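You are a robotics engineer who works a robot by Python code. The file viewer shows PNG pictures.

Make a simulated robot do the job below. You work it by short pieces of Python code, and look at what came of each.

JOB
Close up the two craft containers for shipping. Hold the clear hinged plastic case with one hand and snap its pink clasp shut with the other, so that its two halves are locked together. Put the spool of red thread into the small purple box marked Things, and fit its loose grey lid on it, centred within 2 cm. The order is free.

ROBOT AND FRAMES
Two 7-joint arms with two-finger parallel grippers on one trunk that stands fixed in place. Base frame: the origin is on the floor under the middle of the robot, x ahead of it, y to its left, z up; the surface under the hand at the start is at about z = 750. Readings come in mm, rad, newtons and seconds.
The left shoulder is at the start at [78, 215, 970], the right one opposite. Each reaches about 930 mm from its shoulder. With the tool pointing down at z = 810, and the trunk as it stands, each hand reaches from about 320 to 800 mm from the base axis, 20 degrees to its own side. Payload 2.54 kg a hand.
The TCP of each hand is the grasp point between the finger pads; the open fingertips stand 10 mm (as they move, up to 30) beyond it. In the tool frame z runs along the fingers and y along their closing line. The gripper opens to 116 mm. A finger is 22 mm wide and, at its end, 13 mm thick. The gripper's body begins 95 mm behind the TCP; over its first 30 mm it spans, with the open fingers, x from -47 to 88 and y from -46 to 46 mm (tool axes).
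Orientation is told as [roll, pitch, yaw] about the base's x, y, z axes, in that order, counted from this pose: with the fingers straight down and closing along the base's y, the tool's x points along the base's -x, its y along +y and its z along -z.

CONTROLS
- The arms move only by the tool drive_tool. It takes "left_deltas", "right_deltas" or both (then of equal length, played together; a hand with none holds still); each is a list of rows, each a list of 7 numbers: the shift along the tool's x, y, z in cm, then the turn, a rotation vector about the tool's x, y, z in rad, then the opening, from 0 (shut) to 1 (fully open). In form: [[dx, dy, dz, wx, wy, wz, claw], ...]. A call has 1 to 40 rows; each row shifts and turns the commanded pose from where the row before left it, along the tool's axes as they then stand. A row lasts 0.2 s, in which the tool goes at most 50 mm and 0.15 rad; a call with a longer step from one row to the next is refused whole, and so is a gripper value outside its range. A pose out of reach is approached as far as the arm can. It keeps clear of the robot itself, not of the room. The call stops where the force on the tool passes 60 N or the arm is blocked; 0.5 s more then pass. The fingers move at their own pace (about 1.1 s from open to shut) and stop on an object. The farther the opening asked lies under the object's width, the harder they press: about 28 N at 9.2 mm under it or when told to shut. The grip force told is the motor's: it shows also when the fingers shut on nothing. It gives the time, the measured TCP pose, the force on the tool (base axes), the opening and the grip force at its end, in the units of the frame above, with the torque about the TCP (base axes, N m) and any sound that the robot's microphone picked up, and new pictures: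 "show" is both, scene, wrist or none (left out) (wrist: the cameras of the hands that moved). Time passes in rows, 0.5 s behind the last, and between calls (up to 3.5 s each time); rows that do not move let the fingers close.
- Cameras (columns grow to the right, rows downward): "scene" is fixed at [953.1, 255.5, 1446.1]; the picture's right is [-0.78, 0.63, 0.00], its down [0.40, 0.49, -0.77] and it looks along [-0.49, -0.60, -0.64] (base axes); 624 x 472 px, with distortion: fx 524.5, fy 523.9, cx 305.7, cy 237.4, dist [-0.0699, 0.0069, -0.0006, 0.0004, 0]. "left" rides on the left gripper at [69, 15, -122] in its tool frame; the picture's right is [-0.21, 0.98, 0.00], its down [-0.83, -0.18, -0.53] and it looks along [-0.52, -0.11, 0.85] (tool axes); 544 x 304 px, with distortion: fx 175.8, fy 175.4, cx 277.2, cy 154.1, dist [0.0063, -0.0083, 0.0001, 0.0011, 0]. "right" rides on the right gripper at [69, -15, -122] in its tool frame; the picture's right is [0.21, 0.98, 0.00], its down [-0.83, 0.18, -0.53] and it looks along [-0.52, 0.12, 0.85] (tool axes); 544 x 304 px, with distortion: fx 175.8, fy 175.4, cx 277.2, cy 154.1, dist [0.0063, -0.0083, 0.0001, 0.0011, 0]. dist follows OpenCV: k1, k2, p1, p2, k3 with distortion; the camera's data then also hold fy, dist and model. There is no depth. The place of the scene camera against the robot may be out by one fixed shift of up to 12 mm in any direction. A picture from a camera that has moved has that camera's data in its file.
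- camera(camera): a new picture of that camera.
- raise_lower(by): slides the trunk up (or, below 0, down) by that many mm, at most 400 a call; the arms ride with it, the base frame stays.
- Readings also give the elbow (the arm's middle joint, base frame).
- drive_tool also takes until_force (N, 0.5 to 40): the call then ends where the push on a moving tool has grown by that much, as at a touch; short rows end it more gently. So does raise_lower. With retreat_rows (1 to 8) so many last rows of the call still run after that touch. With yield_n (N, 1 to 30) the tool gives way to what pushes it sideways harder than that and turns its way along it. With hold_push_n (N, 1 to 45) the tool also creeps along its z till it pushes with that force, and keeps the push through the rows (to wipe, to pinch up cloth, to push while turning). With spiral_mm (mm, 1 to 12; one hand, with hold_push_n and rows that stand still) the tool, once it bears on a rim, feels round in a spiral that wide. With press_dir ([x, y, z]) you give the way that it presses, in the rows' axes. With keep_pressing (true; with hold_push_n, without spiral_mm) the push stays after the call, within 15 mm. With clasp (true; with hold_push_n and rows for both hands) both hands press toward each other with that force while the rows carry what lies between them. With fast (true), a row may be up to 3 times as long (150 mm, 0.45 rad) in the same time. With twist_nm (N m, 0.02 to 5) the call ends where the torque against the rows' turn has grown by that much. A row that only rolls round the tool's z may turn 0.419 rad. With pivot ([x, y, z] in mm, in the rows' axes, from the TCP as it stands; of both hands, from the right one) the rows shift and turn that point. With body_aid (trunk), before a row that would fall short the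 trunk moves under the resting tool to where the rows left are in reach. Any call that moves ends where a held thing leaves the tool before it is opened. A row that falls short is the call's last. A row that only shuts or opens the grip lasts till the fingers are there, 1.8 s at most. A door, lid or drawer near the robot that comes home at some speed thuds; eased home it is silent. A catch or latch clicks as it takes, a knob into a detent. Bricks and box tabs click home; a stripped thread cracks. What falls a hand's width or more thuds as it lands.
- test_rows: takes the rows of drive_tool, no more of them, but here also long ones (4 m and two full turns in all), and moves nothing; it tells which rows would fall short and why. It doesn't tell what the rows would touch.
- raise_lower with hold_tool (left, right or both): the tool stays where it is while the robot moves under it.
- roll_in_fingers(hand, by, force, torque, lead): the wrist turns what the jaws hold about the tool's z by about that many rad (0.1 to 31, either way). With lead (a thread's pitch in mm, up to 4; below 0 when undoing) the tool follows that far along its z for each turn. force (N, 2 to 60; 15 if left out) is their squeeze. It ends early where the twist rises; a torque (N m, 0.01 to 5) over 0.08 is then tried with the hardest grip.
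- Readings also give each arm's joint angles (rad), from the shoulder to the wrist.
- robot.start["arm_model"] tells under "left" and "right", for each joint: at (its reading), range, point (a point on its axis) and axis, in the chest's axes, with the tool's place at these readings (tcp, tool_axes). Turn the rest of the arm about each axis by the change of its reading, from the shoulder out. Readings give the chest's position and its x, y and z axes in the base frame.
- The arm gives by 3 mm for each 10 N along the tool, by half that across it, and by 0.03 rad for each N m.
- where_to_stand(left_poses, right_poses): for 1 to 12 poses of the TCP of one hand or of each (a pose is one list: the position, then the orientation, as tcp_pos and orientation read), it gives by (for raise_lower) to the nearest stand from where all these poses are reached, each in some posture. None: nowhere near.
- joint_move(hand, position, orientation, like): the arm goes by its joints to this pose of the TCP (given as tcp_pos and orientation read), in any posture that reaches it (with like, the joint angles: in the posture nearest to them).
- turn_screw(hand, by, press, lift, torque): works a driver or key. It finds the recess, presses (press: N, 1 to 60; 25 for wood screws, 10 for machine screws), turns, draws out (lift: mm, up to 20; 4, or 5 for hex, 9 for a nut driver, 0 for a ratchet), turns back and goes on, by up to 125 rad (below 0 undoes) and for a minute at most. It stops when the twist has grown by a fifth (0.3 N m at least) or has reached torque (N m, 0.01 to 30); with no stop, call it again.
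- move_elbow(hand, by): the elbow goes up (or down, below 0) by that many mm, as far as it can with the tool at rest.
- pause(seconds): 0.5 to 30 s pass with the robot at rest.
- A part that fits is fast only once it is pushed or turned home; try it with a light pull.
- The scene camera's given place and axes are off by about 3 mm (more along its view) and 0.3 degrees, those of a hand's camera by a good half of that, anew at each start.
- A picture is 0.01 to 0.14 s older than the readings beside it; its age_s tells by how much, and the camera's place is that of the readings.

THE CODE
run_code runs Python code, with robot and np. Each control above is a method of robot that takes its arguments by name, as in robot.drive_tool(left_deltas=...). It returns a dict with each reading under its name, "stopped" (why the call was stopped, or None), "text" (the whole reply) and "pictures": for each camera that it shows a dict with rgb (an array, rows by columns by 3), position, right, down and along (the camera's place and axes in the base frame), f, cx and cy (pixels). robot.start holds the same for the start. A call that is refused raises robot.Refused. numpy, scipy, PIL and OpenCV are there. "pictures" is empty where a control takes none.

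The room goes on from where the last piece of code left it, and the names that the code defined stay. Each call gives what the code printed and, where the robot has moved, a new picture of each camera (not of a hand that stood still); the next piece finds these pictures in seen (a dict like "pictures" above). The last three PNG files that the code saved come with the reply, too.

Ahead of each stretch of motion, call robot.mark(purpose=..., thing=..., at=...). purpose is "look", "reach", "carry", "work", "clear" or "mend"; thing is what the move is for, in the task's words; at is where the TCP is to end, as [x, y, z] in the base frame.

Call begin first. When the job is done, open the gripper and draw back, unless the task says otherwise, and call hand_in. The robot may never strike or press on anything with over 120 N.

Request:
begin()

```text
The code runs in /workdir/runs/start0.
time: 0.0
left_tcp_pos: [480.4, -33.2, 1051.0]
left_orientation: [0.002, 0.0, 0.001]
left_wrist_force: [0.0, -0.6, 0.1]
left_moment: [0.0, 0.01, 0.01]
left_grip_width: 116.3
left_grasp_force: 0.0
left_joint angles: [2.08, 0.18, -1.337, 1.323, 2.016, -1.979, 1.297]
left_elbow: [379.0, 255.2, 1140.9]
right_tcp_pos: [425.1, -469.4, 1108.3]
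right_orientation: [0.001, -0.001, 0.0]
right_wrist_force: [0.0, -0.2, 0.3]
right_moment: [0.0, -0.02, 0.01]
right_grip_width: 116.1
right_grasp_force: 0.1
right_joint angles: [-0.061, 2.32, 0.342, 1.316, 2.283, -1.932, 0.038]
right_elbow: [111.4, -463.7, 1210.8]
trunk travel left (down, up): [-206.0, 83.0]
chest position: [47.1, 0.1, 970.4]
chest axes: [[1.0, 0.0002, 0.0], [-0.0002, 1.0, 0.0], [0.0, 0.0, 1.0]]
at 0 s; pictures: scene, right, left
```

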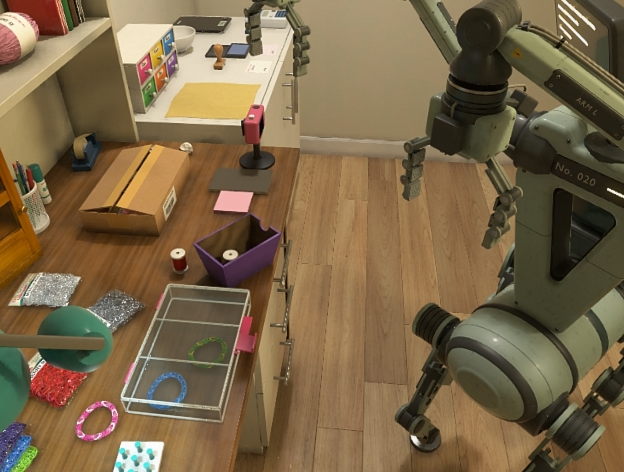

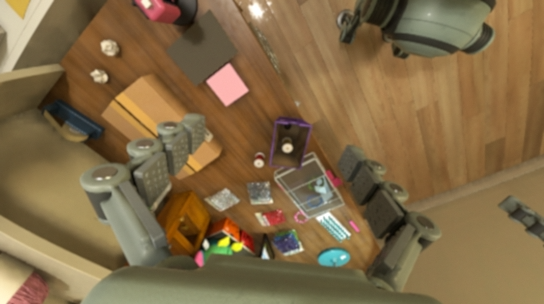

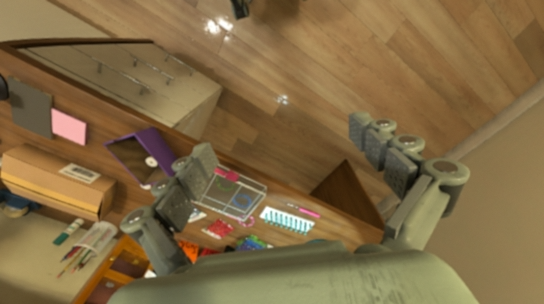

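```python
import cv2, json
from PIL import Image
S=robot.start
print(S.keys())
for k,p in S['pictures'].items():
    print(k,{a:(b if a!='rgb' else b.shape) for a,b in p.items()})
print(S['arm_model'])
def crop(p,x0,y0,x1,y1,s,name):
    im=p['rgb'] if isinstance(p,dict) else p
    c=cv2.resize(np.ascontiguousarray(im[y0:y1,x0:x1]),None,fx=s,fy=s,interpolation=cv2.INTER_CUBIC)
    Image.fromarray(c).save(name)
P0=S['pictures']
crop(P0['scene'],100,260,300,440,5,'a.png')
crop(P0['scene'],150,140,310,300,6,'b.png')
crop(P0['right'],150,0,400,260,4,'c.png')
```

```text
dict_keys(['stopped', 'text', 'time', 'left_tcp_pos', 'left_orientation', 'left_wrist_force', 'left_moment', 'left_grip_width', 'left_grasp_force', 'left_joint angles', 'left_elbow', 'right_tcp_pos', 'right_orientation', 'right_wrist_force', 'right_moment', 'right_grip_width', 'right_grasp_force', 'right_joint angles', 'right_elbow', 'trunk travel left (down, up)', 'chest position', 'chest axes', 'pictures', 'arm_model'])
scene {'position': array([ 953.1,  255.5, 1446.1]), 'right': array([-0.7761,  0.6306,  0.    ]), 'down': array([ 0.4005,  0.4928, -0.7725]), 'along': array([-0.4872, -0.5995, -0.635 ]), 'f': 524.5, 'cx': 305.7, 'cy': 237.4, 'fy': 523.9, 'dist': array([-0.0699,  0.0069, -0.0006,  0.0004,  0.    ]), 'model': 'radial', 'age_s': 0.02, 'rgb': (472, 624, 3)}
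right {'position': array([ 358. , -483.3, 1231.1]), 'right': array([-2.149e-01,  9.766e-01,  3.000e-04]), 'down': array([0.8248, 0.1813, 0.5354]), 'along': array([ 0.5229,  0.1154, -0.8446]), 'f': 175.8, 'cx': 277.2, 'cy': 154.1, 'fy': 175.4, 'dist': array([ 0.0063, -0.0083,  0.0001,  0.0011,  0.    ]), 'model': 'radial', 'age_s': 0.043, 'rgb': (304, 544, 3)}
left {'position': array([ 412. ,  -19. , 1173.8]), 'right': array([0.2142, 0.9768, 0.0011]), 'down': array([ 0.8263, -0.1818,  0.5331]), 'along': array([ 0.5209, -0.1133, -0.846 ]), 'f': 175.8, 'cx': 277.2, 'cy': 154.1, 'fy': 175.4, 'dist': array([ 0.0063, -0.0083,  0.0001,  0.0011,  0.    ]), 'model': 'radial', 'age_s': 0.042, 'rgb': (304, 544, 3)}
{'left': {'at': [2.08096, 0.17925, -1.33692, 1.32226, 2.01568, -1.97868, 1.29748], 'range': [[-1.15192, 2.96706], [-0.40143, 2.56563], [-2.56563, 2.56563], [0.03491, 2.51327], [-2.86234, 2.86234], [-2.00713, 2.00713], [-3.00197, 3.00197]], 'point': [[30.0, 150.6, 0.0], [30.0, 215.0, 0.0], [120.2, 233.7, 50.4], [331.3, 258.2, 173.9], [374.8, 170.2, 224.9], [432.1, -34.1, 316.5], [432.1, -34.1, 261.5]], 'axis': [[0.0, -1.0, 0.0], [-0.4883, 0.0, 0.8727], [-0.8587, -0.1783, -0.4804], [0.511, -0.2281, -0.8288], [-0.2482, 0.884, -0.3963], [-0.9628, -0.2703, 0.0], [0.0001, -0.0004, 1.0]], 'slides': [False, False, False, False, False, False, False], 'tcp': [432.1, -34.0, 81.5], 'tool_axes': [[-1.0, -0.0003, 0.0001], [-0.0003, 1.0, 0.0004], [-0.0001, 0.0004, -1.0]]}, 'right': {'at': [-0.06091, 2.32024, 0.34261, 1.31563, 2.28202, -1.93208, 0.0391], 'range': [[-1.15192, 2.96706], [-0.40143, 2.56563], [-2.56563, 2.56563], [0.03491, 2.51327], [-2.86234, 2.86234], [-2.00713, 2.00713], [-3.00197, 3.00197]], 'point': [[30.0, -150.6, 0.0], [30.0, -215.0, 0.0], [34.4, -291.9, 71.4], [63.6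, -466.7, 241.7], [161.3, -478.0, 292.4], [377.4, -469.6, 374.2], [377.4, -469.5, 319.2]], 'axis': [[0.0, -1.0, 0.0], [-0.9981, 0.0, 0.0609], [0.0415, -0.7321, 0.6799], [-0.2933, 0.6416, 0.7088], [0.9347, 0.0366, 0.3536], [0.0392, -0.9992, -0.0003], [0.0001, 0.0003, -1.0]], 'slides': [False, False, False, False, False, False, False], 'tcp': [377.4, -469.5, 139.2], 'tool_axes': [[-1.0, -0.0002, -0.0001], [-0.0002, 1.0, 0.0003], [0.0001, 0.0003, -1.0]]}}
at 0 s; pictures: a.png, b.png, c.png
```

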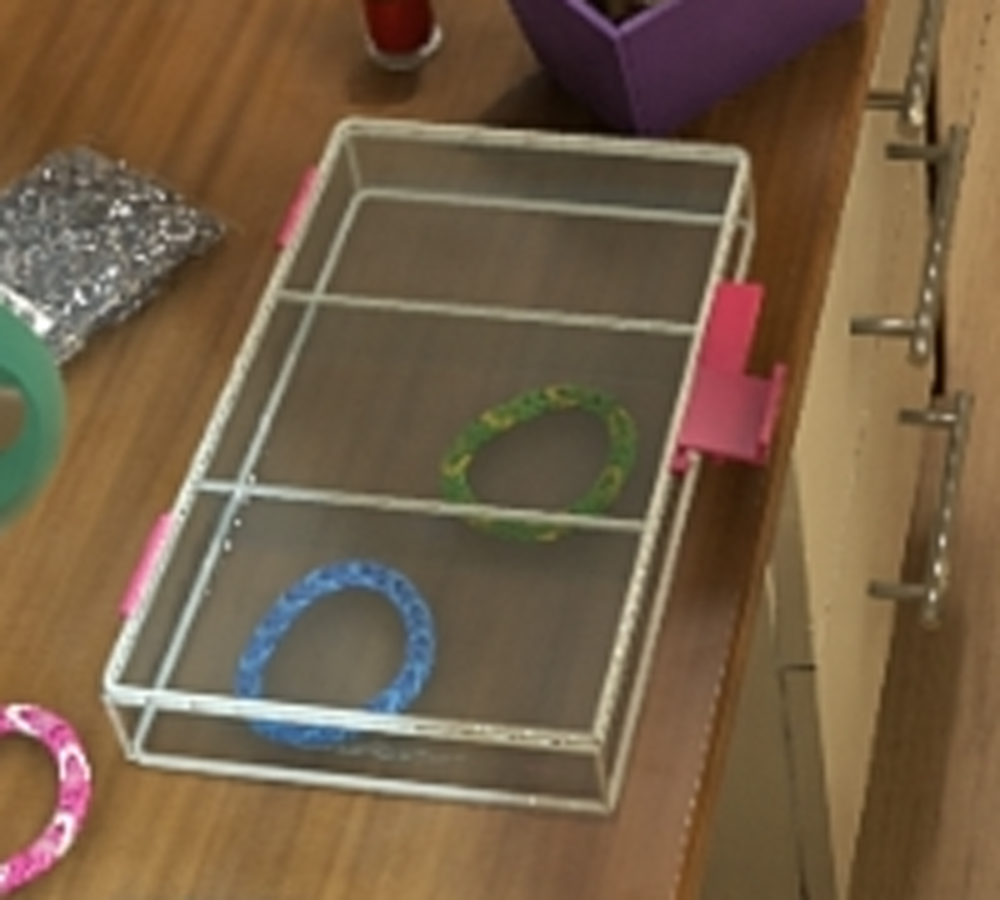

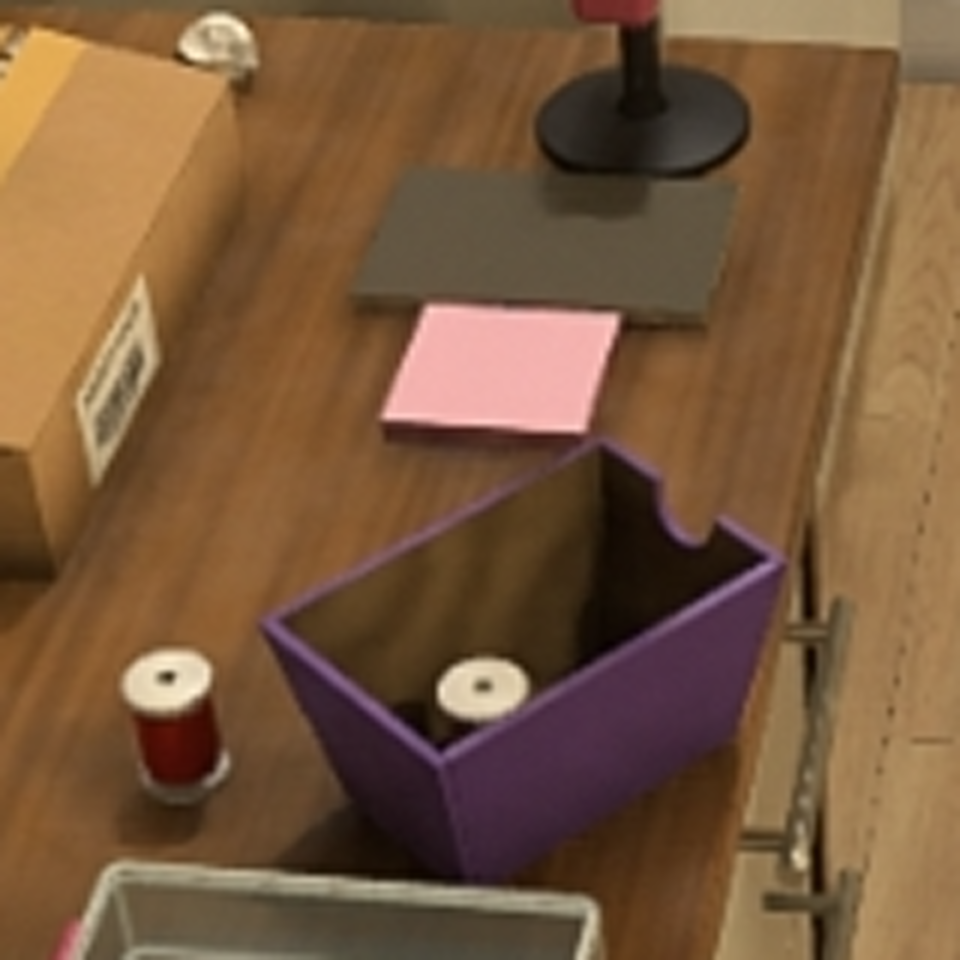

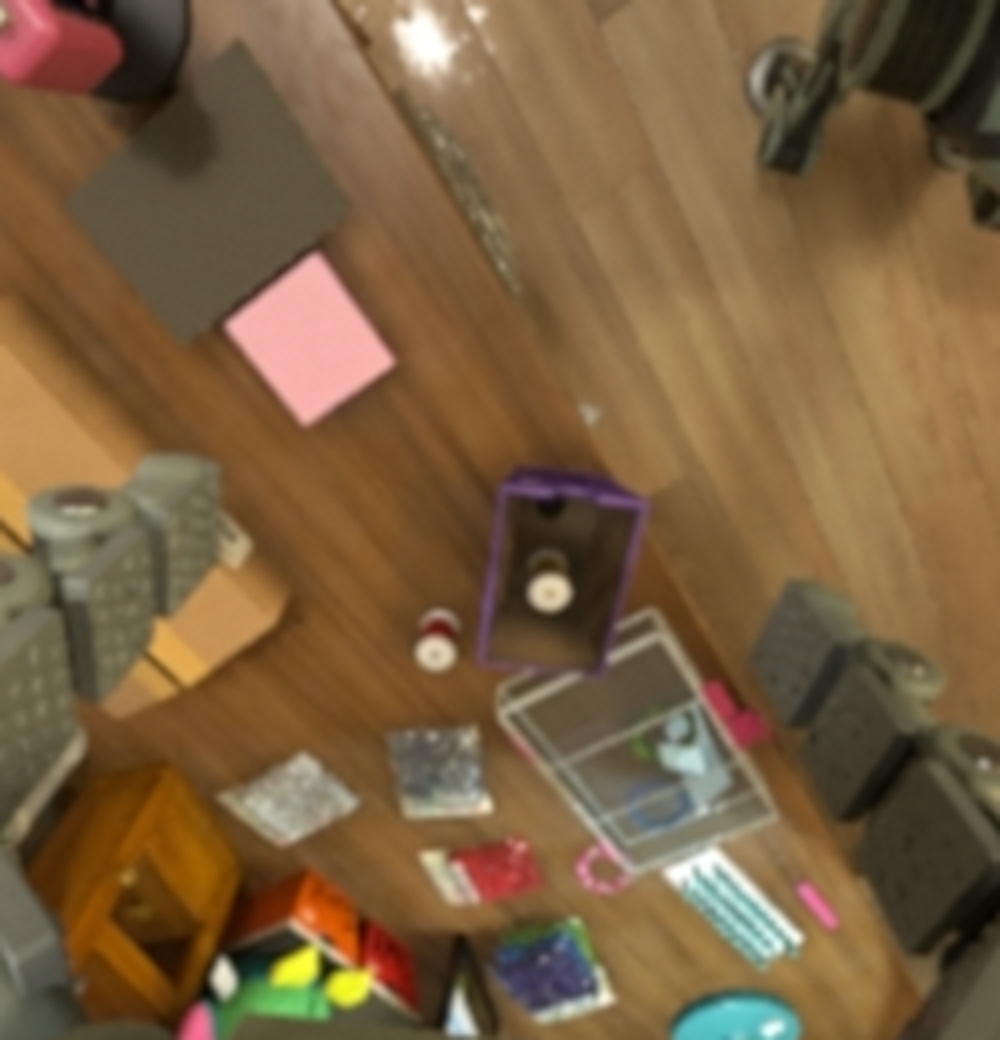

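```python
from scipy.spatial.transform import Rotation as Rot
def K(p): return np.array([[p['f'],0,p['cx']],[0,p['fy'],p['cy']],[0,0,1]])
def Rc(p):
    R=np.array([p['right'],p['down'],p['along']]).T
    u,s,vt=np.linalg.svd(R); return u@vt
def ray(p,uv):
    n=cv2.undistortPoints(np.array([[uv]],float),K(p),np.array(p['dist'],float))[0,0]
    d=Rc(p)@np.array([n[0],n[1],1]); return d/np.linalg.norm(d)
def onz(p,uv,z):
    d=ray(p,uv); o=np.array(p['position']); return o+d*(z-o[2])/d[2]
def proj(p,X):
    X=np.atleast_2d(np.array(X,float)); Xc=(X-p['position'])@Rc(p)
    uv,_=cv2.projectPoints(Xc,np.zeros(3),np.zeros(3),K(p),np.array(p['dist'],float)); return uv[:,0]
def tri(obs):
    A=np.zeros((3,3));b=np.zeros(3)
    for p,uv in obs:
        d=ray(p,uv);M=np.eye(3)-np.outer(d,d);A+=M;b+=M@p['position']
    X=np.linalg.solve(A,b)
    return X.round(1),[ (proj(p,X)[0]-uv).round(1) for p,uv in obs]
def avg(cam,n=8):
    ims=[]
    for i in range(n):
        r=robot.camera(camera=cam); p=r['pictures'][cam]; ims.append(p['rgb'].astype(float))
    p=dict(p); p['rgb']=np.clip(np.mean(ims,0)+.5,0,255).astype(np.uint8); return p
A0={c:avg(c,6) for c in ['scene','left','right']}
def unc(x,y,x0,y0,s): return ((x+.5)/s-.5+x0,(y+.5)/s-.5+y0)
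crop(A0['scene'],215,295,275,365,14,'a.png')
crop(A0['left'],90,110,290,230,6,'b.png')
crop(A0['right'],240,105,360,225,8,'c.png')
print(robot.camera(camera='scene')['text'])
```

```text
taken
at 0 s; pictures: a.png, b.png, c.png
```

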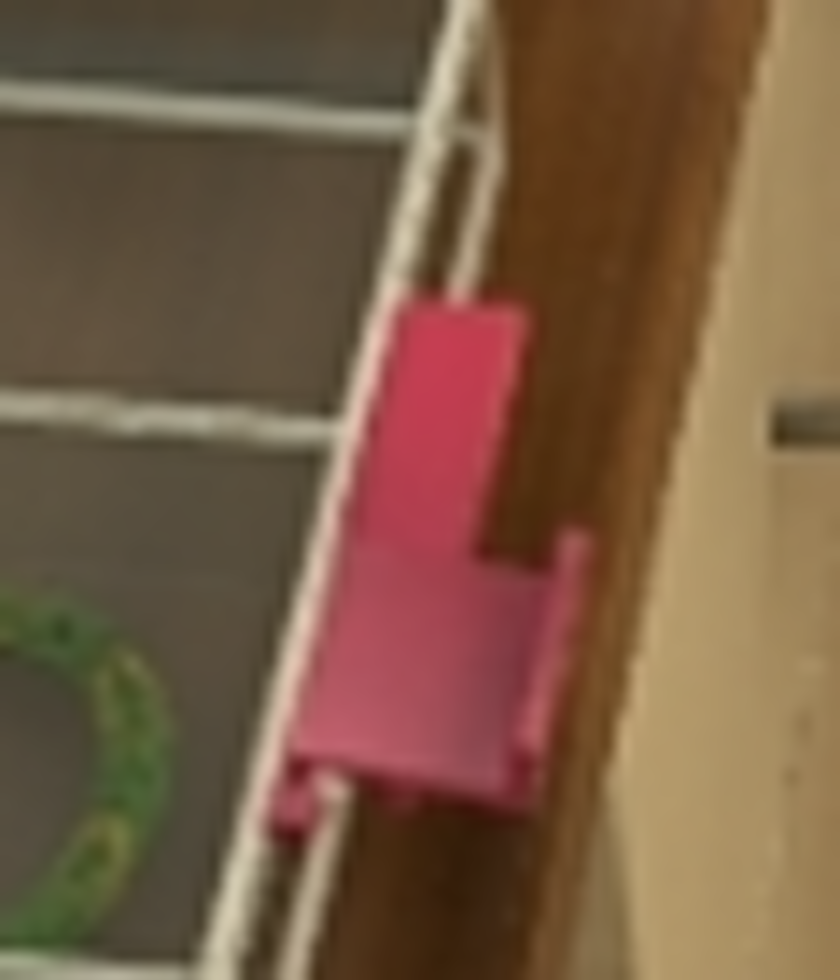

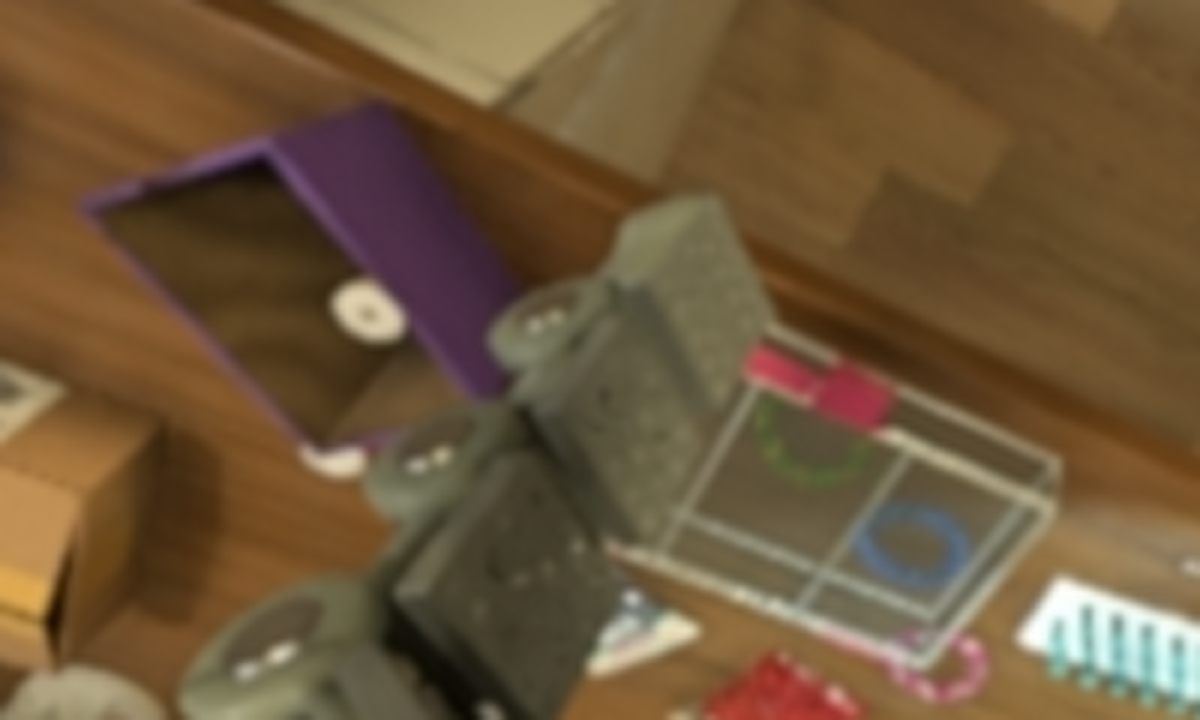

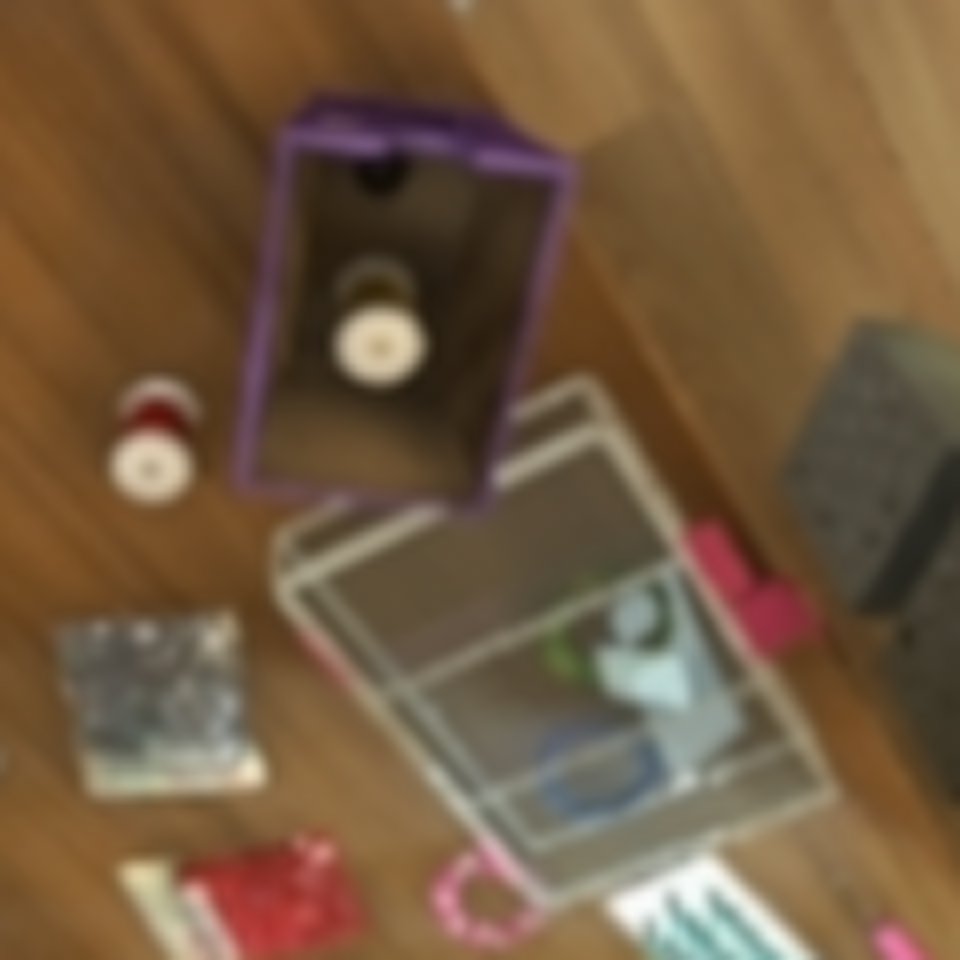

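```python
sc,L,R=A0['scene'],A0['left'],A0['right']
sa=lambda x,y:(sc,unc(x,y,100,260,5))
sb=lambda x,y:(sc,unc(x,y,150,140,6))
sk=lambda x,y:(sc,unc(x,y,215,295,14))
lb=lambda x,y:(L,unc(x,y,90,110,6))
rc=lambda x,y:(R,unc(x,y,240,105,8))
r4=lambda x,y:(R,unc(x,y,150,0,4))
pts={
'boxA(notch,far)':[sb(600,437),lb(82,205),rc(280,130)],
'boxB(notch,edge)':[sb(787,560),lb(272,140),rc(578,163)],
'boxC':[sb(442,765),rc(488,510)],
'boxD':[sb(262,625),rc(235,492)],
'spool_in':[sb(483,686),lb(368,312),rc(380,345)],
'spool_red':[sb(167,678),rc(151,467)],
'case_t1':[sa(745,152),rc(603,425)],
'case_t2':[sa(343,123),rc(280,590)],
'case_t3':[sa(108,690),rc(548,905),lb(925,662)],
'case_t4':[sa(603,742),rc(832,795),lb(1055,508)],
'case_b1':[sa(752,220),rc(587,378)],
'case_b4':[sa(612,806),lb(1058,462)],
'case_b3':[sa(133,757),lb(935,615),rc(537,840)],
'case_b2':[sa(360,193),rc(280,540)],
'tab_out1':[sk(528,308),rc(718,518),lb(760,343)],
'hook1':[sk(580,528),rc(788,578),lb(845,360)],
'hook2':[sk(525,755),rc(818,625),lb(897,387)],
'lid1':[sb(740,182),r4(238,38)],
'lid2':[sb(705,315),r4(352,210)],
'lid3':[sb(352,293),r4(186,345)],
'lid4':[sb(412,167),r4(68,205)],
'pink1':[sb(622,313),r4(317,251)],
'pink2':[sb(587,432),r4(397,361)],
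'pink3':[sb(381,420),r4(306,428)],
'pink4':[sb(427,304),r4(223,323)],
}
for k,v in pts.items(): print(k,*tri(v), tri([o for o in v if o[0] is not sc])[0] if len(v)==3 else '')
crop(A0['scene'],195,145,305,225,10,'a.png')
crop(A0['left'],0,60,120,170,9,'b.png')
crop(A0['right'],150,0,270,115,9,'c.png')
```

```text
boxA(notch,far) [ 516.3 -454.7  824.3] [array([0.9, 2.4]), array([-2.7,  1.2]), array([ 0.1, -0.2])] [ 518.  -454.3  818.1]
boxB(notch,edge) [ 507.4 -363.1  825.8] [array([1.3, 2.3]), array([-2.4,  1. ]), array([-0.1,  0.1])] [ 508.4 -361.4  820.8]
boxC [ 641.1 -353.5  828.6] [array([0.7, 0.2]), array([-0.4,  0.3])] 
boxD [ 651.2 -442.6  829.1] [array([0., 0.]), array([-0.,  0.])] 
spool_in [ 598.2 -401.6  797.8] [array([1.3, 2.1]), array([-1.7,  1.3]), array([-0. , -0.3])] [ 599.7 -400.5  793. ]
spool_red [ 671.3 -473.5  797. ] [array([0.7, 0.3]), array([-0.4,  0.3])] 
case_t1 [ 619.5 -311.1  791.9] [array([0.9, 0.1]), array([-0.5,  0.3])] 
case_t2 [ 723.7 -412.5  792.4] [array([0.7, 0.3]), array([-0.3,  0.3])] 
case_t3 [ 889.1 -244.   788.3] [array([1.6, 2.5]), array([ 0.1, -0.4]), array([-1.1,  1.3])] [ 893.4 -242.1  783.3]
case_t4 [ 786.1 -141.1  788.8] [array([0.6, 2.2]), array([ 0.6, -0.6]), array([-1.2,  1.2])] [ 791.7 -138.7  782.7]
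case_b1 [ 619.7 -311.   757.6] [array([0.8, 0.1]), array([-0.4,  0.3])] 
case_b4 [ 785.  -140.8  754.5] [array([2. , 2.1]), array([-1.1,  0.8])] 
case_b3 [ 889.3 -244.4  752.3] [array([1.9, 2.7]), array([-1.2,  0.6]), array([0. , 0.3])] [ 893.8 -242.3  746.6]
case_b2 [ 724.3 -412.2  757.9] [array([0.3, 0.1]), array([-0.1,  0.1])] 
tab_out1 [ 653.  -249.   790.3] [array([1.9, 4.1]), array([0.5, 0.6]), array([-3.1,  0.8])] [ 658.4 -245.7  779.9]
hook1 [ 669.6 -213.4  795.2] [array([2.2, 4.3]), array([ 0.7, -0. ]), array([-3.1,  1.6])] [ 675.8 -209.3  784.2]
hook2 [ 690.8 -193.1  794.3] [array([2.6, 3.1]), array([ 0.1, -0.2]), array([-1.9,  1.6])] [ 693.9 -189.6  787.8]
lid1 [ 331.4 -633.2  768. ] [array([0.5, 0.1]), array([-0.5,  0.5])] 
lid2 [ 395.8 -568.7  765.5] [array([0.4, 0.1]), array([-0.3,  0.3])] 
lid3 [ 492.8 -664.4  766. ] [array([0.9, 0.4]), array([-0.7,  0.6])] 
lid4 [ 427.8 -727.3  767.4] [array([0.5, 0.2]), array([-0.5,  0.4])] 
pink1 [ 421.2 -586.5  767.7] [array([0.6, 0.1]), array([-0.5,  0.4])] 
pink2 [ 473.4 -532.9  766.6] [array([0.8, 0.2]), array([-0.5,  0.4])] 
pink3 [ 528.5 -586.   767.3] [array([0.5, 0.2]), array([-0.3,  0.2])] 
pink4 [ 474.2 -641.3  765.5] [array([0.7, 0.2]), array([-0.5,  0.4])]
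at 0 s; pictures: a.png, b.png, c.png
```

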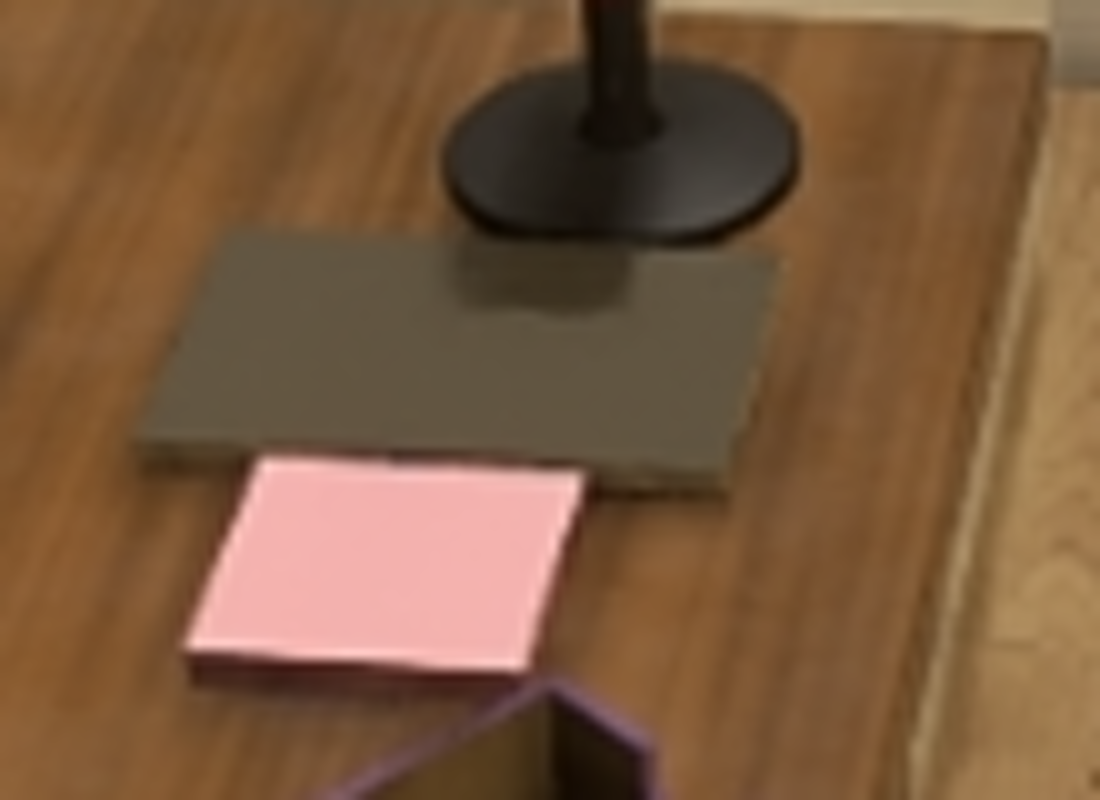

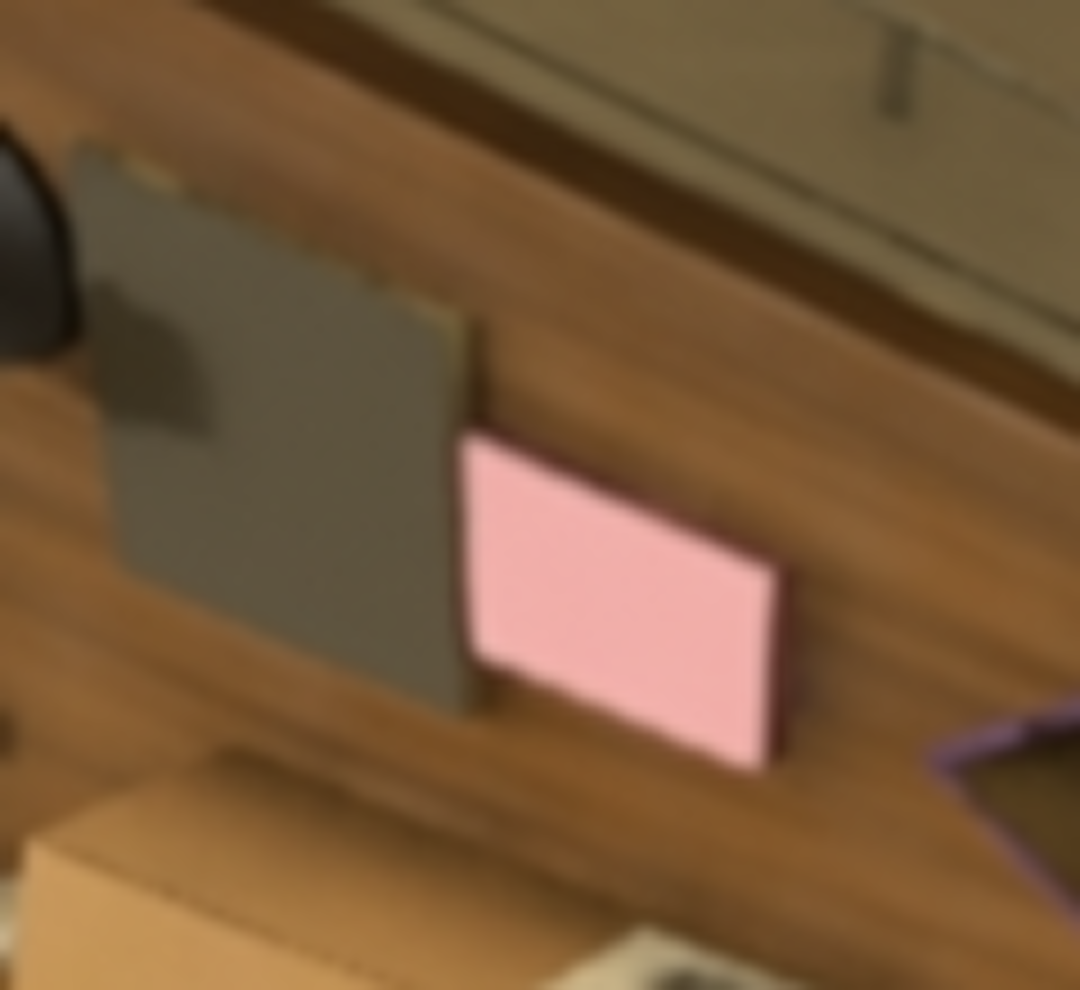

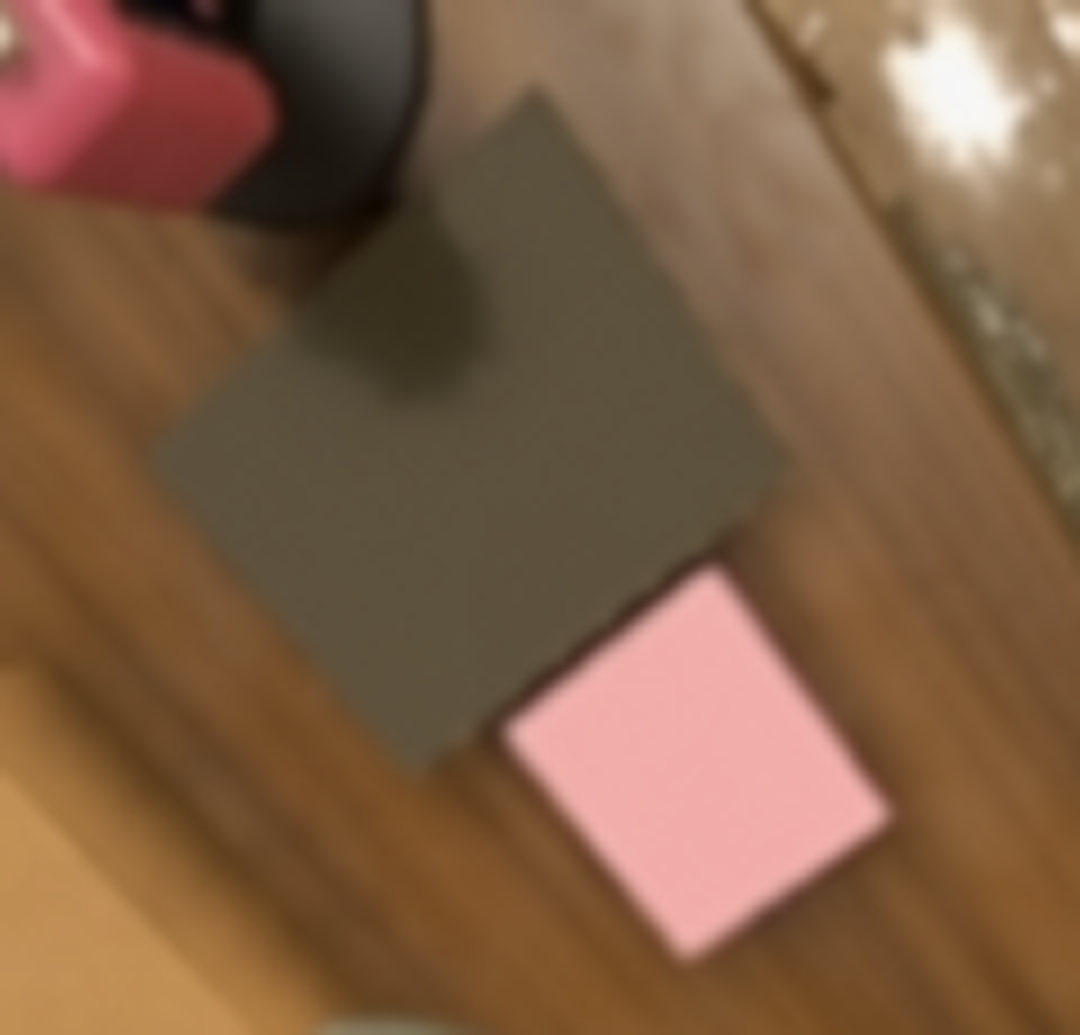

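```python
crop(A0['scene'],385,40,545,260,5,'a.png')
crop(A0['left'],100,90,480,304,3,'b.png')
crop(A0['scene'],0,0,624,472,2,'c.png')
from scipy.optimize import least_squares
def adj(p,d):
    q=dict(p); Rn=Rot.from_rotvec(d[3:6]).as_matrix()@Rc(p)
    q['position']=np.array(p['position'])+d[:3]; q['right'],q['down'],q['along']=Rn.T; return q
cams=[sc,L,R]
def ci(p): return [i for i,c in enumerate(cams) if c is p][0]
l9=lambda x,y:(L,unc(x,y,0,60,9)); r9=lambda x,y:(R,unc(x,y,150,0,9)); s10=lambda x,y:(sc,unc(x,y,195,145,10))
pts['pink1']=[s10(588,472),l9(462,428),r9(715,558)]
pts['pink2']=[s10(527,672),l9(779,570),r9(893,817)]
pts['pink3']=[s10(183,650),l9(765,775),r9(688,967)]
pts['pink4']=[s10(260,455),l9(472,655),r9(498,728)]
pts['lid1']=[s10(783,254),r9(537,85)]
pts['lid2']=[s10(725,478),r9(795,468)]
pts['lid3']=[s10(132,440),r9(415,780)]
pts['lid4']=[s10(235,228),r9(148,460)]
names=[k for k in pts if not k.startswith('hook') and not k.startswith('tab')]
X0=np.array([tri(pts[k])[0] for k in names])
def res(x):
    d=x[:18].reshape(3,6); X=x[18:].reshape(-1,3)
    cs=[adj(c,dd) for c,dd in zip(cams,d)]
    r=[]
    for k,XX in zip(names,X):
        for p,uv in pts[k]: r+=list((proj(cs[ci(p)],XX)[0]-uv)/0.4)
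    r+=list(d[0,:3]/7)+list(d[0,3:]/0.005)
    for i in (1,2): r+=list(d[i,:3]/1.8)+list(d[i,3:]/0.003)
    return np.array(r)
s=least_squares(res,np.r_[np.zeros(18),X0.ravel()],x_scale=np.r_[np.tile([1,1,1,.001,.001,.001],3),np.ones(X0.size)])
print(s.cost,s.x[:18].reshape(3,6).round(4))
U=np.array([1,1,0])/2**.5;V=np.array([1,-1,0])/2**.5;Z=np.array([0,0,1.])
uvz=lambda X:np.array([X@U,X@V,X[2]]).round(1)
for k,X in zip(names,s.x[18:].reshape(-1,3)): print(k,X.round(1),uvz(X))
D0=s.x[:18].reshape(3,6)
cs=[adj(c,dd) for c,dd in zip(cams,D0)]
for k in ['hook1','hook2','tab_out1']:
    X,e=tri([(cs[ci(p)],uv) for p,uv in pts[k]]); print(k,X,uvz(X),e)
```

```text
13.57531716267614 [[ 3.7413e+00  5.9202e+00 -1.4661e+00  1.2000e-03 -1.0000e-04 -2.0000e-03]
 [-5.9100e-02 -7.1560e-01  1.5470e+00 -2.3000e-03 -9.0000e-04  3.0000e-04]
 [-1.8830e-01  3.2420e-01 -1.4500e+00  5.0000e-04  9.0000e-04  3.0000e-04]]
boxA(notch,far) [ 516.5 -453.8  822.4] [ 44.3 686.1 822.4]
boxB(notch,edge) [ 507.7 -362.3  823.5] [102.8 615.2 823.5]
boxC [ 642.6 -351.   822.7] [206.2 702.6 822.7]
boxD [ 652.1 -440.5  823. ] [149.7 772.6 823. ]
spool_in [ 598.8 -401.1  795.3] [139.8 707.1 795.3]
spool_red [ 672.7 -472.   790.9] [141.9 809.4 790.9]
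case_t1 [ 621.  -308.3  785.7] [221.1 657.1 785.7]
case_t2 [ 725.5 -410.6  786.4] [222.7 803.3 786.4]
case_t3 [ 891.8 -243.2  785.3] [458.6 802.5 785.3]
case_t4 [ 787.7 -139.   785.3] [458.7 655.3 785.3]
case_b1 [ 621.1 -308.1  751.1] [221.3 657.1 751.1]
case_b4 [ 788.1 -139.7  750.4] [458.4 656.1 750.4]
case_b3 [ 892.2 -243.9  749.3] [458.5 803.3 749.3]
case_b2 [ 725.9 -409.9  751.4] [223.5 803.1 751.4]
lid1 [ 329.3 -633.8  759.7] [-215.3  681.   759.7]
lid2 [ 394.  -568.4  756.5] [-123.4  680.5  756.5]
lid3 [ 493.6 -665.7  758.7] [-121.7  819.7  758.7]
lid4 [ 426.7 -729.7  759.7] [-214.2  817.7  759.7]
pink1 [ 418.8 -586.8  759.3] [-118.8  711.1  759.3]
pink2 [ 473.9 -531.8  758.9] [-40.9 711.2 758.9]
pink3 [ 529.2 -585.5  760.6] [-39.8 788.2 760.6]
pink4 [ 474.2 -642.   759.5] [-118.7  789.3  759.5]
hook1 [ 671.1 -212.3  791.9] [324.4 624.7 791.9] [array([0.8, 2.1]), array([0.4, 0.1]), array([-1.5,  0.5])]
hook2 [ 692.4 -191.9  790.9] [353.9 625.3 790.9] [array([1.1, 0.8]), array([-0.2,  0. ]), array([-0.5,  0.5])]
tab_out1 [ 654.2 -248.   787.1] [287.2 638.  787.1] [array([0.6, 1.8]), array([0.2, 0.7]), array([-1.5, -0.3])]
at 0 s; pictures: a.png, b.png, c.png
```

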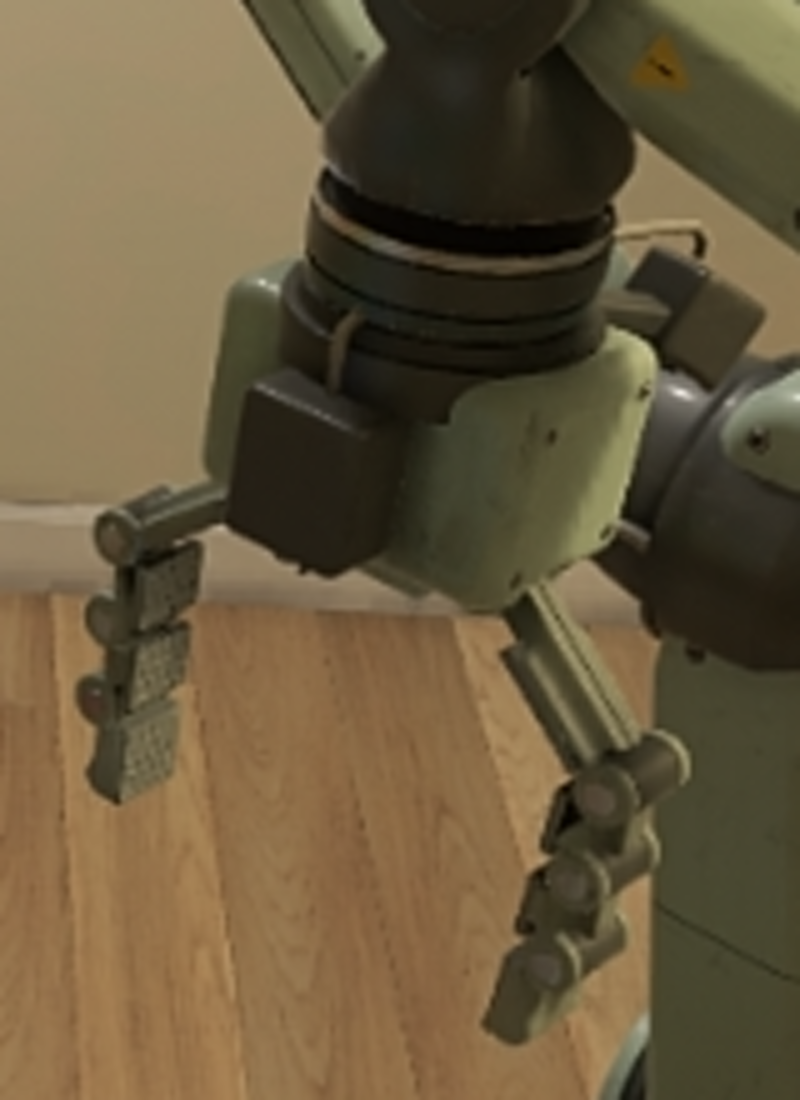

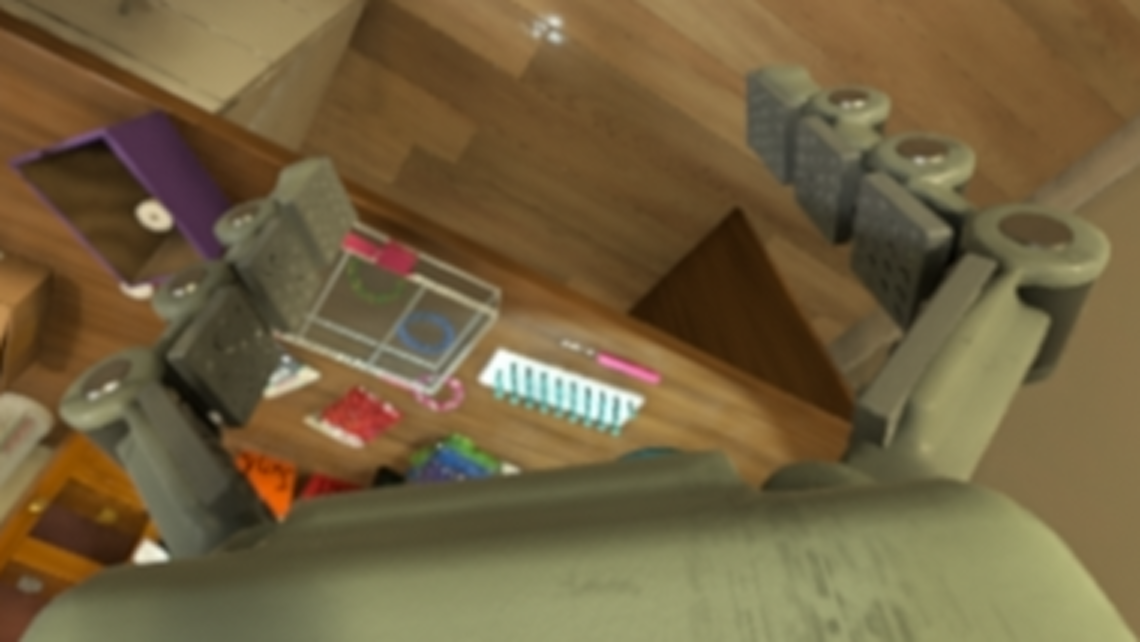

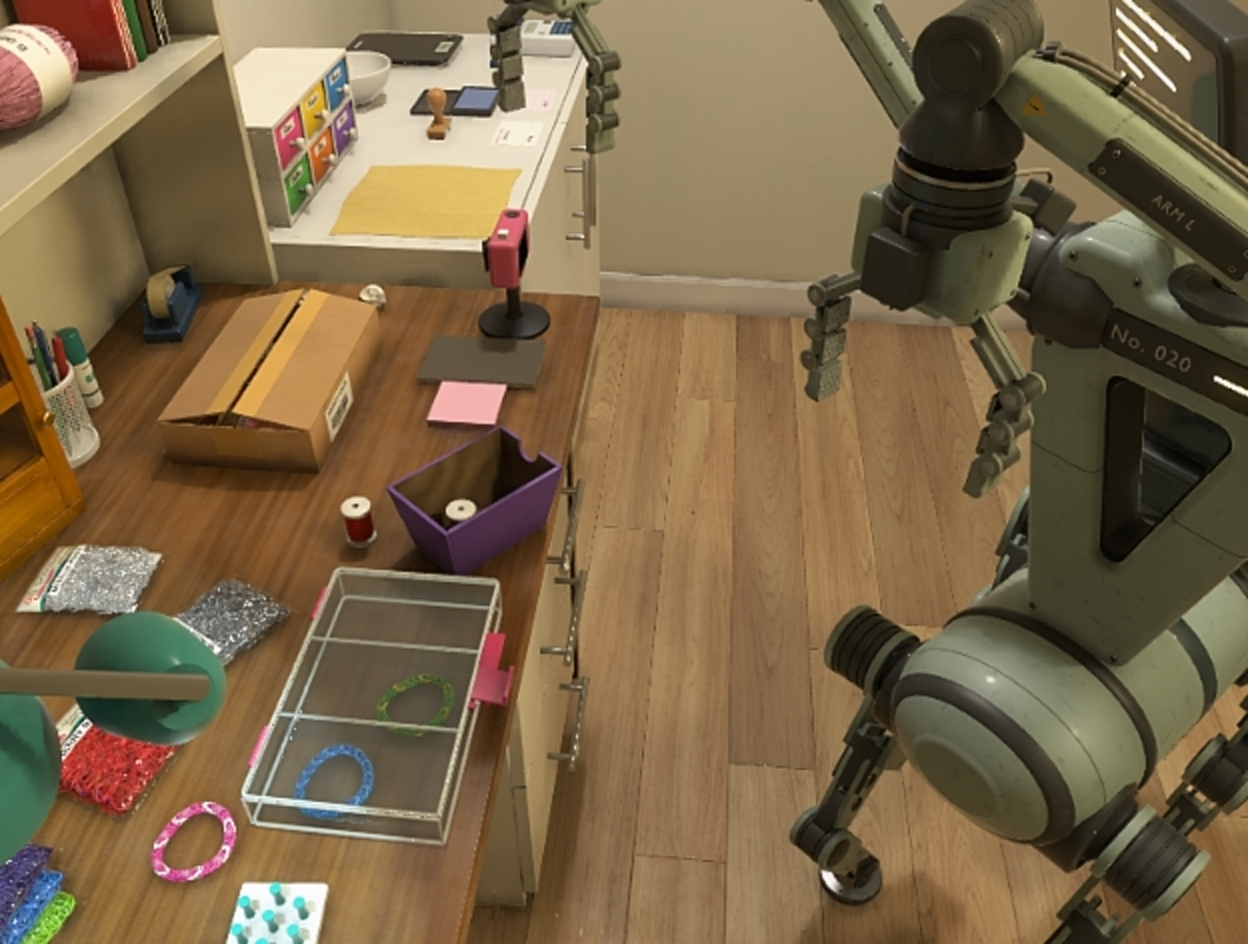

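```python
scA,LA,RA=cs
R0=np.diag([-1.,1,-1])
def Rtool(o): return Rot.from_euler('xyz',o).as_matrix()@R0
def ori(Rm): return Rot.from_matrix(Rm@R0.T).as_euler('xyz')
s2=lambda x,y:unc(x,y,0,0,2)
print('edge',[uvz(onz(scA,s2(*q),750)) for q in [(598,296),(470,940),(510,740)]])
print('edge2',[uvz(onz(scA,unc(*q,215,295,14),750)) for q in [(740,0),(500,975)]])
for z in range(850,1300,50): X=onz(scA,s2(150,678),z); print('lamp',X.round(),uvz(X), 'r',round(37/524*((X-scA['position'])@scA['along'])))
print('cam base',[uvz(onz(scA,unc(*q,195,145,10),756)) for q in [(442,155),(800,150),(620,228),(622,145)]])
print('cam base R',[uvz(onz(RA,unc(*q,150,0,9),756)) for q in [(428,50),(400,170),(300,232),(215,212)]])
for z in range(800,940,20): print('cam top',z,uvz(onz(scA,s2(510,228),z)),uvz(onz(scA,s2(520,248),z)), uvz(onz(RA,unc(120,70,150,0,9),z)))
print('carton',[uvz(onz(scA,s2(*q),750)) for q in [(318,471),(170,462)]],[uvz(onz(scA,s2(*q),815)) for q in [(310,428),(378,305)]])
# fingers in the left tool frame
Tl=np.array(S['left_tcp_pos']);Rl=Rtool(S['left_orientation'])
def onplane(p,uv,o,n):
    d=ray(p,uv);c=np.array(p['position']);return c+d*((o-c)@n)/(d@n)
l3=lambda x,y:unc(x,y,100,90,3)
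for q,y in [((327,157),-58),((360,222),-58),((748,72),58),((748,145),58)]:
    X=onplane(LA,l3(*q),Tl+Rl[:,1]*y,Rl[:,1]); print('tip',((X-Tl)@Rl).round(1))
for q in [(103,385),(180,290),(238,218),(848,100),(920,152),(1035,230),(1108,245),(975,160),(890,103),(808,70),(283,168)]:
    X=onplane(LA,l3(*q),Tl+Rl[:,0]*12,Rl[:,0]); print('knuckle',((X-Tl)@Rl).round(1))
s5=lambda x,y:unc(x,y,385,40,5)
for q,y in [((120,802),-58),((174,768),-58),((482,1025),58)]:
    X=onplane(scA,s5(*q),Tl+Rl[:,1]*y,Rl[:,1]); print('tip sc',((X-Tl)@Rl).round(1))
for q in [(113,540),(100,622),(88,702),(597,800),(570,882),(545,970)]:
    X=onplane(scA,s5(*q),Tl-Rl[:,0]*12,Rl[:,0]); print('knuckle sc',((X-Tl)@Rl).round(1))
# clasp profile, on its near side face (u = 355)
for nm,q in dict(knuck=(290,820),fl_in_top=(290,755),fl_out_top=(505,785),fl_out_bot=(530,812),hook_top=(528,755),bump=(400,805)).items():
    print(nm,uvz(onplane(scA,unc(*q,215,295,14),U*355,U)))
for nm,q in dict(fl_mid=(472,555),fl_out_top=(548,570),hook_top=(578,528)).items():
    print(nm,uvz(onplane(scA,unc(*q,215,295,14),U*325,U)))
print('tab',[uvz(onz(scA,unc(*q,215,295,14),784)) for q in [(405,298),(528,308),(472,550),(350,542)]])
print('box bottom',[uvz(onz(scA,unc(*q,150,140,6),750)) for q in [(735,738),(470,890)]],[onz(scA,unc(*q,150,140,6),750).round(1) for q in [(735,738),(470,890)]], [onz(RA,unc(*q,240,105,8),750).round(1) for q in [(315,92),(503,118)]])
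```

```text
edge [array([-345.8,  632.1,  750. ]), array([530.3, 622.5, 750. ]), array([362.6, 623.9, 750. ])]
edge2 [array([194.4, 629.8, 750. ]), array([352.6, 633. , 750. ])]
lamp [ 910. -330.  850.] [410.1 876.9 850. ] r 53
lamp [ 914. -280.  900.] [448.  844.5 900. ] r 49
lamp [ 918. -231.  950.] [486.  812.1 950. ] r 44
lamp [ 922. -181. 1000.] [ 523.9  779.7 1000. ] r 40
lamp [ 926. -131. 1050.] [ 561.9  747.3 1050. ] r 35
lamp [ 930.  -81. 1100.] [ 599.8  715.  1100. ] r 31
lamp [ 934.  -32. 1150.] [ 637.8  682.6 1150. ] r 26
lamp [ 938.   18. 1200.] [ 675.8  650.2 1200. ] r 22
lamp [ 942.   68. 1250.] [ 713.7  617.8 1250. ] r 17
cam base [array([-258.9,  774.7,  756. ]), array([-270.2,  685.1,  756. ]), array([-229. ,  723.9,  756. ]), array([-268.2,  730.3,  756. ])]
cam base R [array([-234.7,  698.4,  756. ]), array([-222.4,  720.4,  756. ]), array([-227. ,  749.7,  756. ]), array([-240.9,  764. ,  756. ])]
cam top 800 [-430.9  762.   800. ] [-374.3  738.4  800. ] [-254.4  745.8  800. ]
cam top 820 [-390.9  753.6  820. ] [-335.9  730.8  820. ] [-246.7  738.7  820. ]
cam top 840 [-350.8  745.2  840. ] [-297.6  723.1  840. ] [-238.9  731.7  840. ]
cam top 860 [-310.7  736.8  860. ] [-259.3  715.5  860. ] [-231.2  724.7  860. ]
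cam top 880 [-270.6  728.4  880. ] [-220.9  707.8  880. ] [-223.5  717.6  880. ]
cam top 900 [-230.5  720.1  900. ] [-182.6  700.2  900. ] [-215.8  710.6  900. ]
cam top 920 [-190.4  711.7  920. ] [-144.2  692.5  920. ] [-208.1  703.5  920. ]
carton [array([ 46.9, 884.8, 750. ]), array([  48.4, 1049.6,  750. ])] [array([ 57.4, 877.8, 815. ]), array([-186.6,  875.9,  815. ])]
tip [ 12.2 -58.    5.9]
tip [-11.3 -58.    6.6]
tip [10.9 58.   8.7]
tip [-10.9  58.    8.8]
knuckle [ 12.  -71.7 -67.9]
knuckle [ 12.  -71.9 -44.9]
knuckle [ 12.  -72.3 -19.4]
knuckle [ 12.   69.5 -18.8]
knuckle [ 12.   70.  -42.6]
knuckle [ 12.   71.3 -65.9]
knuckle [ 12.   76.6 -70.7]
knuckle [ 12.   75.6 -47.7]
knuckle [ 12.   75.4 -23.5]
knuckle [12.  69.3  0.2]
knuckle [ 12.  -71.    4.8]
tip sc [-12.4 -58.    8.5]
tip sc [  8.8 -58.    6.8]
tip sc [-11.2  58.   10.9]
knuckle sc [-12.  -72.5 -64. ]
knuckle sc [-12.  -73.1 -39.7]
knuckle sc [-12.  -73.5 -15. ]
knuckle sc [-12.   70.7 -62.6]
knuckle sc [-12.   69.9 -39.5]
knuckle sc [-12.  70. -14.]
knuck [355.  654.6 778.7]
fl_in_top [355.  653.6 790.5]
fl_out_top [355.  629.3 788.4]
fl_out_bot [355.  626.8 783.9]
hook_top [355.  626.3 794.1]
bump [355.  641.6 783.2]
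fl_mid [325.  638.4 791.3]
fl_out_top [325.  629.7 789.7]
hook_top [325.  625.7 797.6]
tab [array([280.6, 655.3, 784. ]), array([280.6, 640.3, 784. ]), array([318.3, 640.2, 784. ]), array([318.6, 654.5, 784. ])]
box bottom [array([106.8, 634.3, 750. ]), array([185.1, 706. , 750. ])] [array([ 524.1, -373. ,  750. ]), array([ 630.1, -368.3,  750. ])] [array([ 528.1, -440. ,  750. ]), array([ 523.1, -372. ,  750. ])]
at 0 s; pictures: none, as the robot has not moved
```

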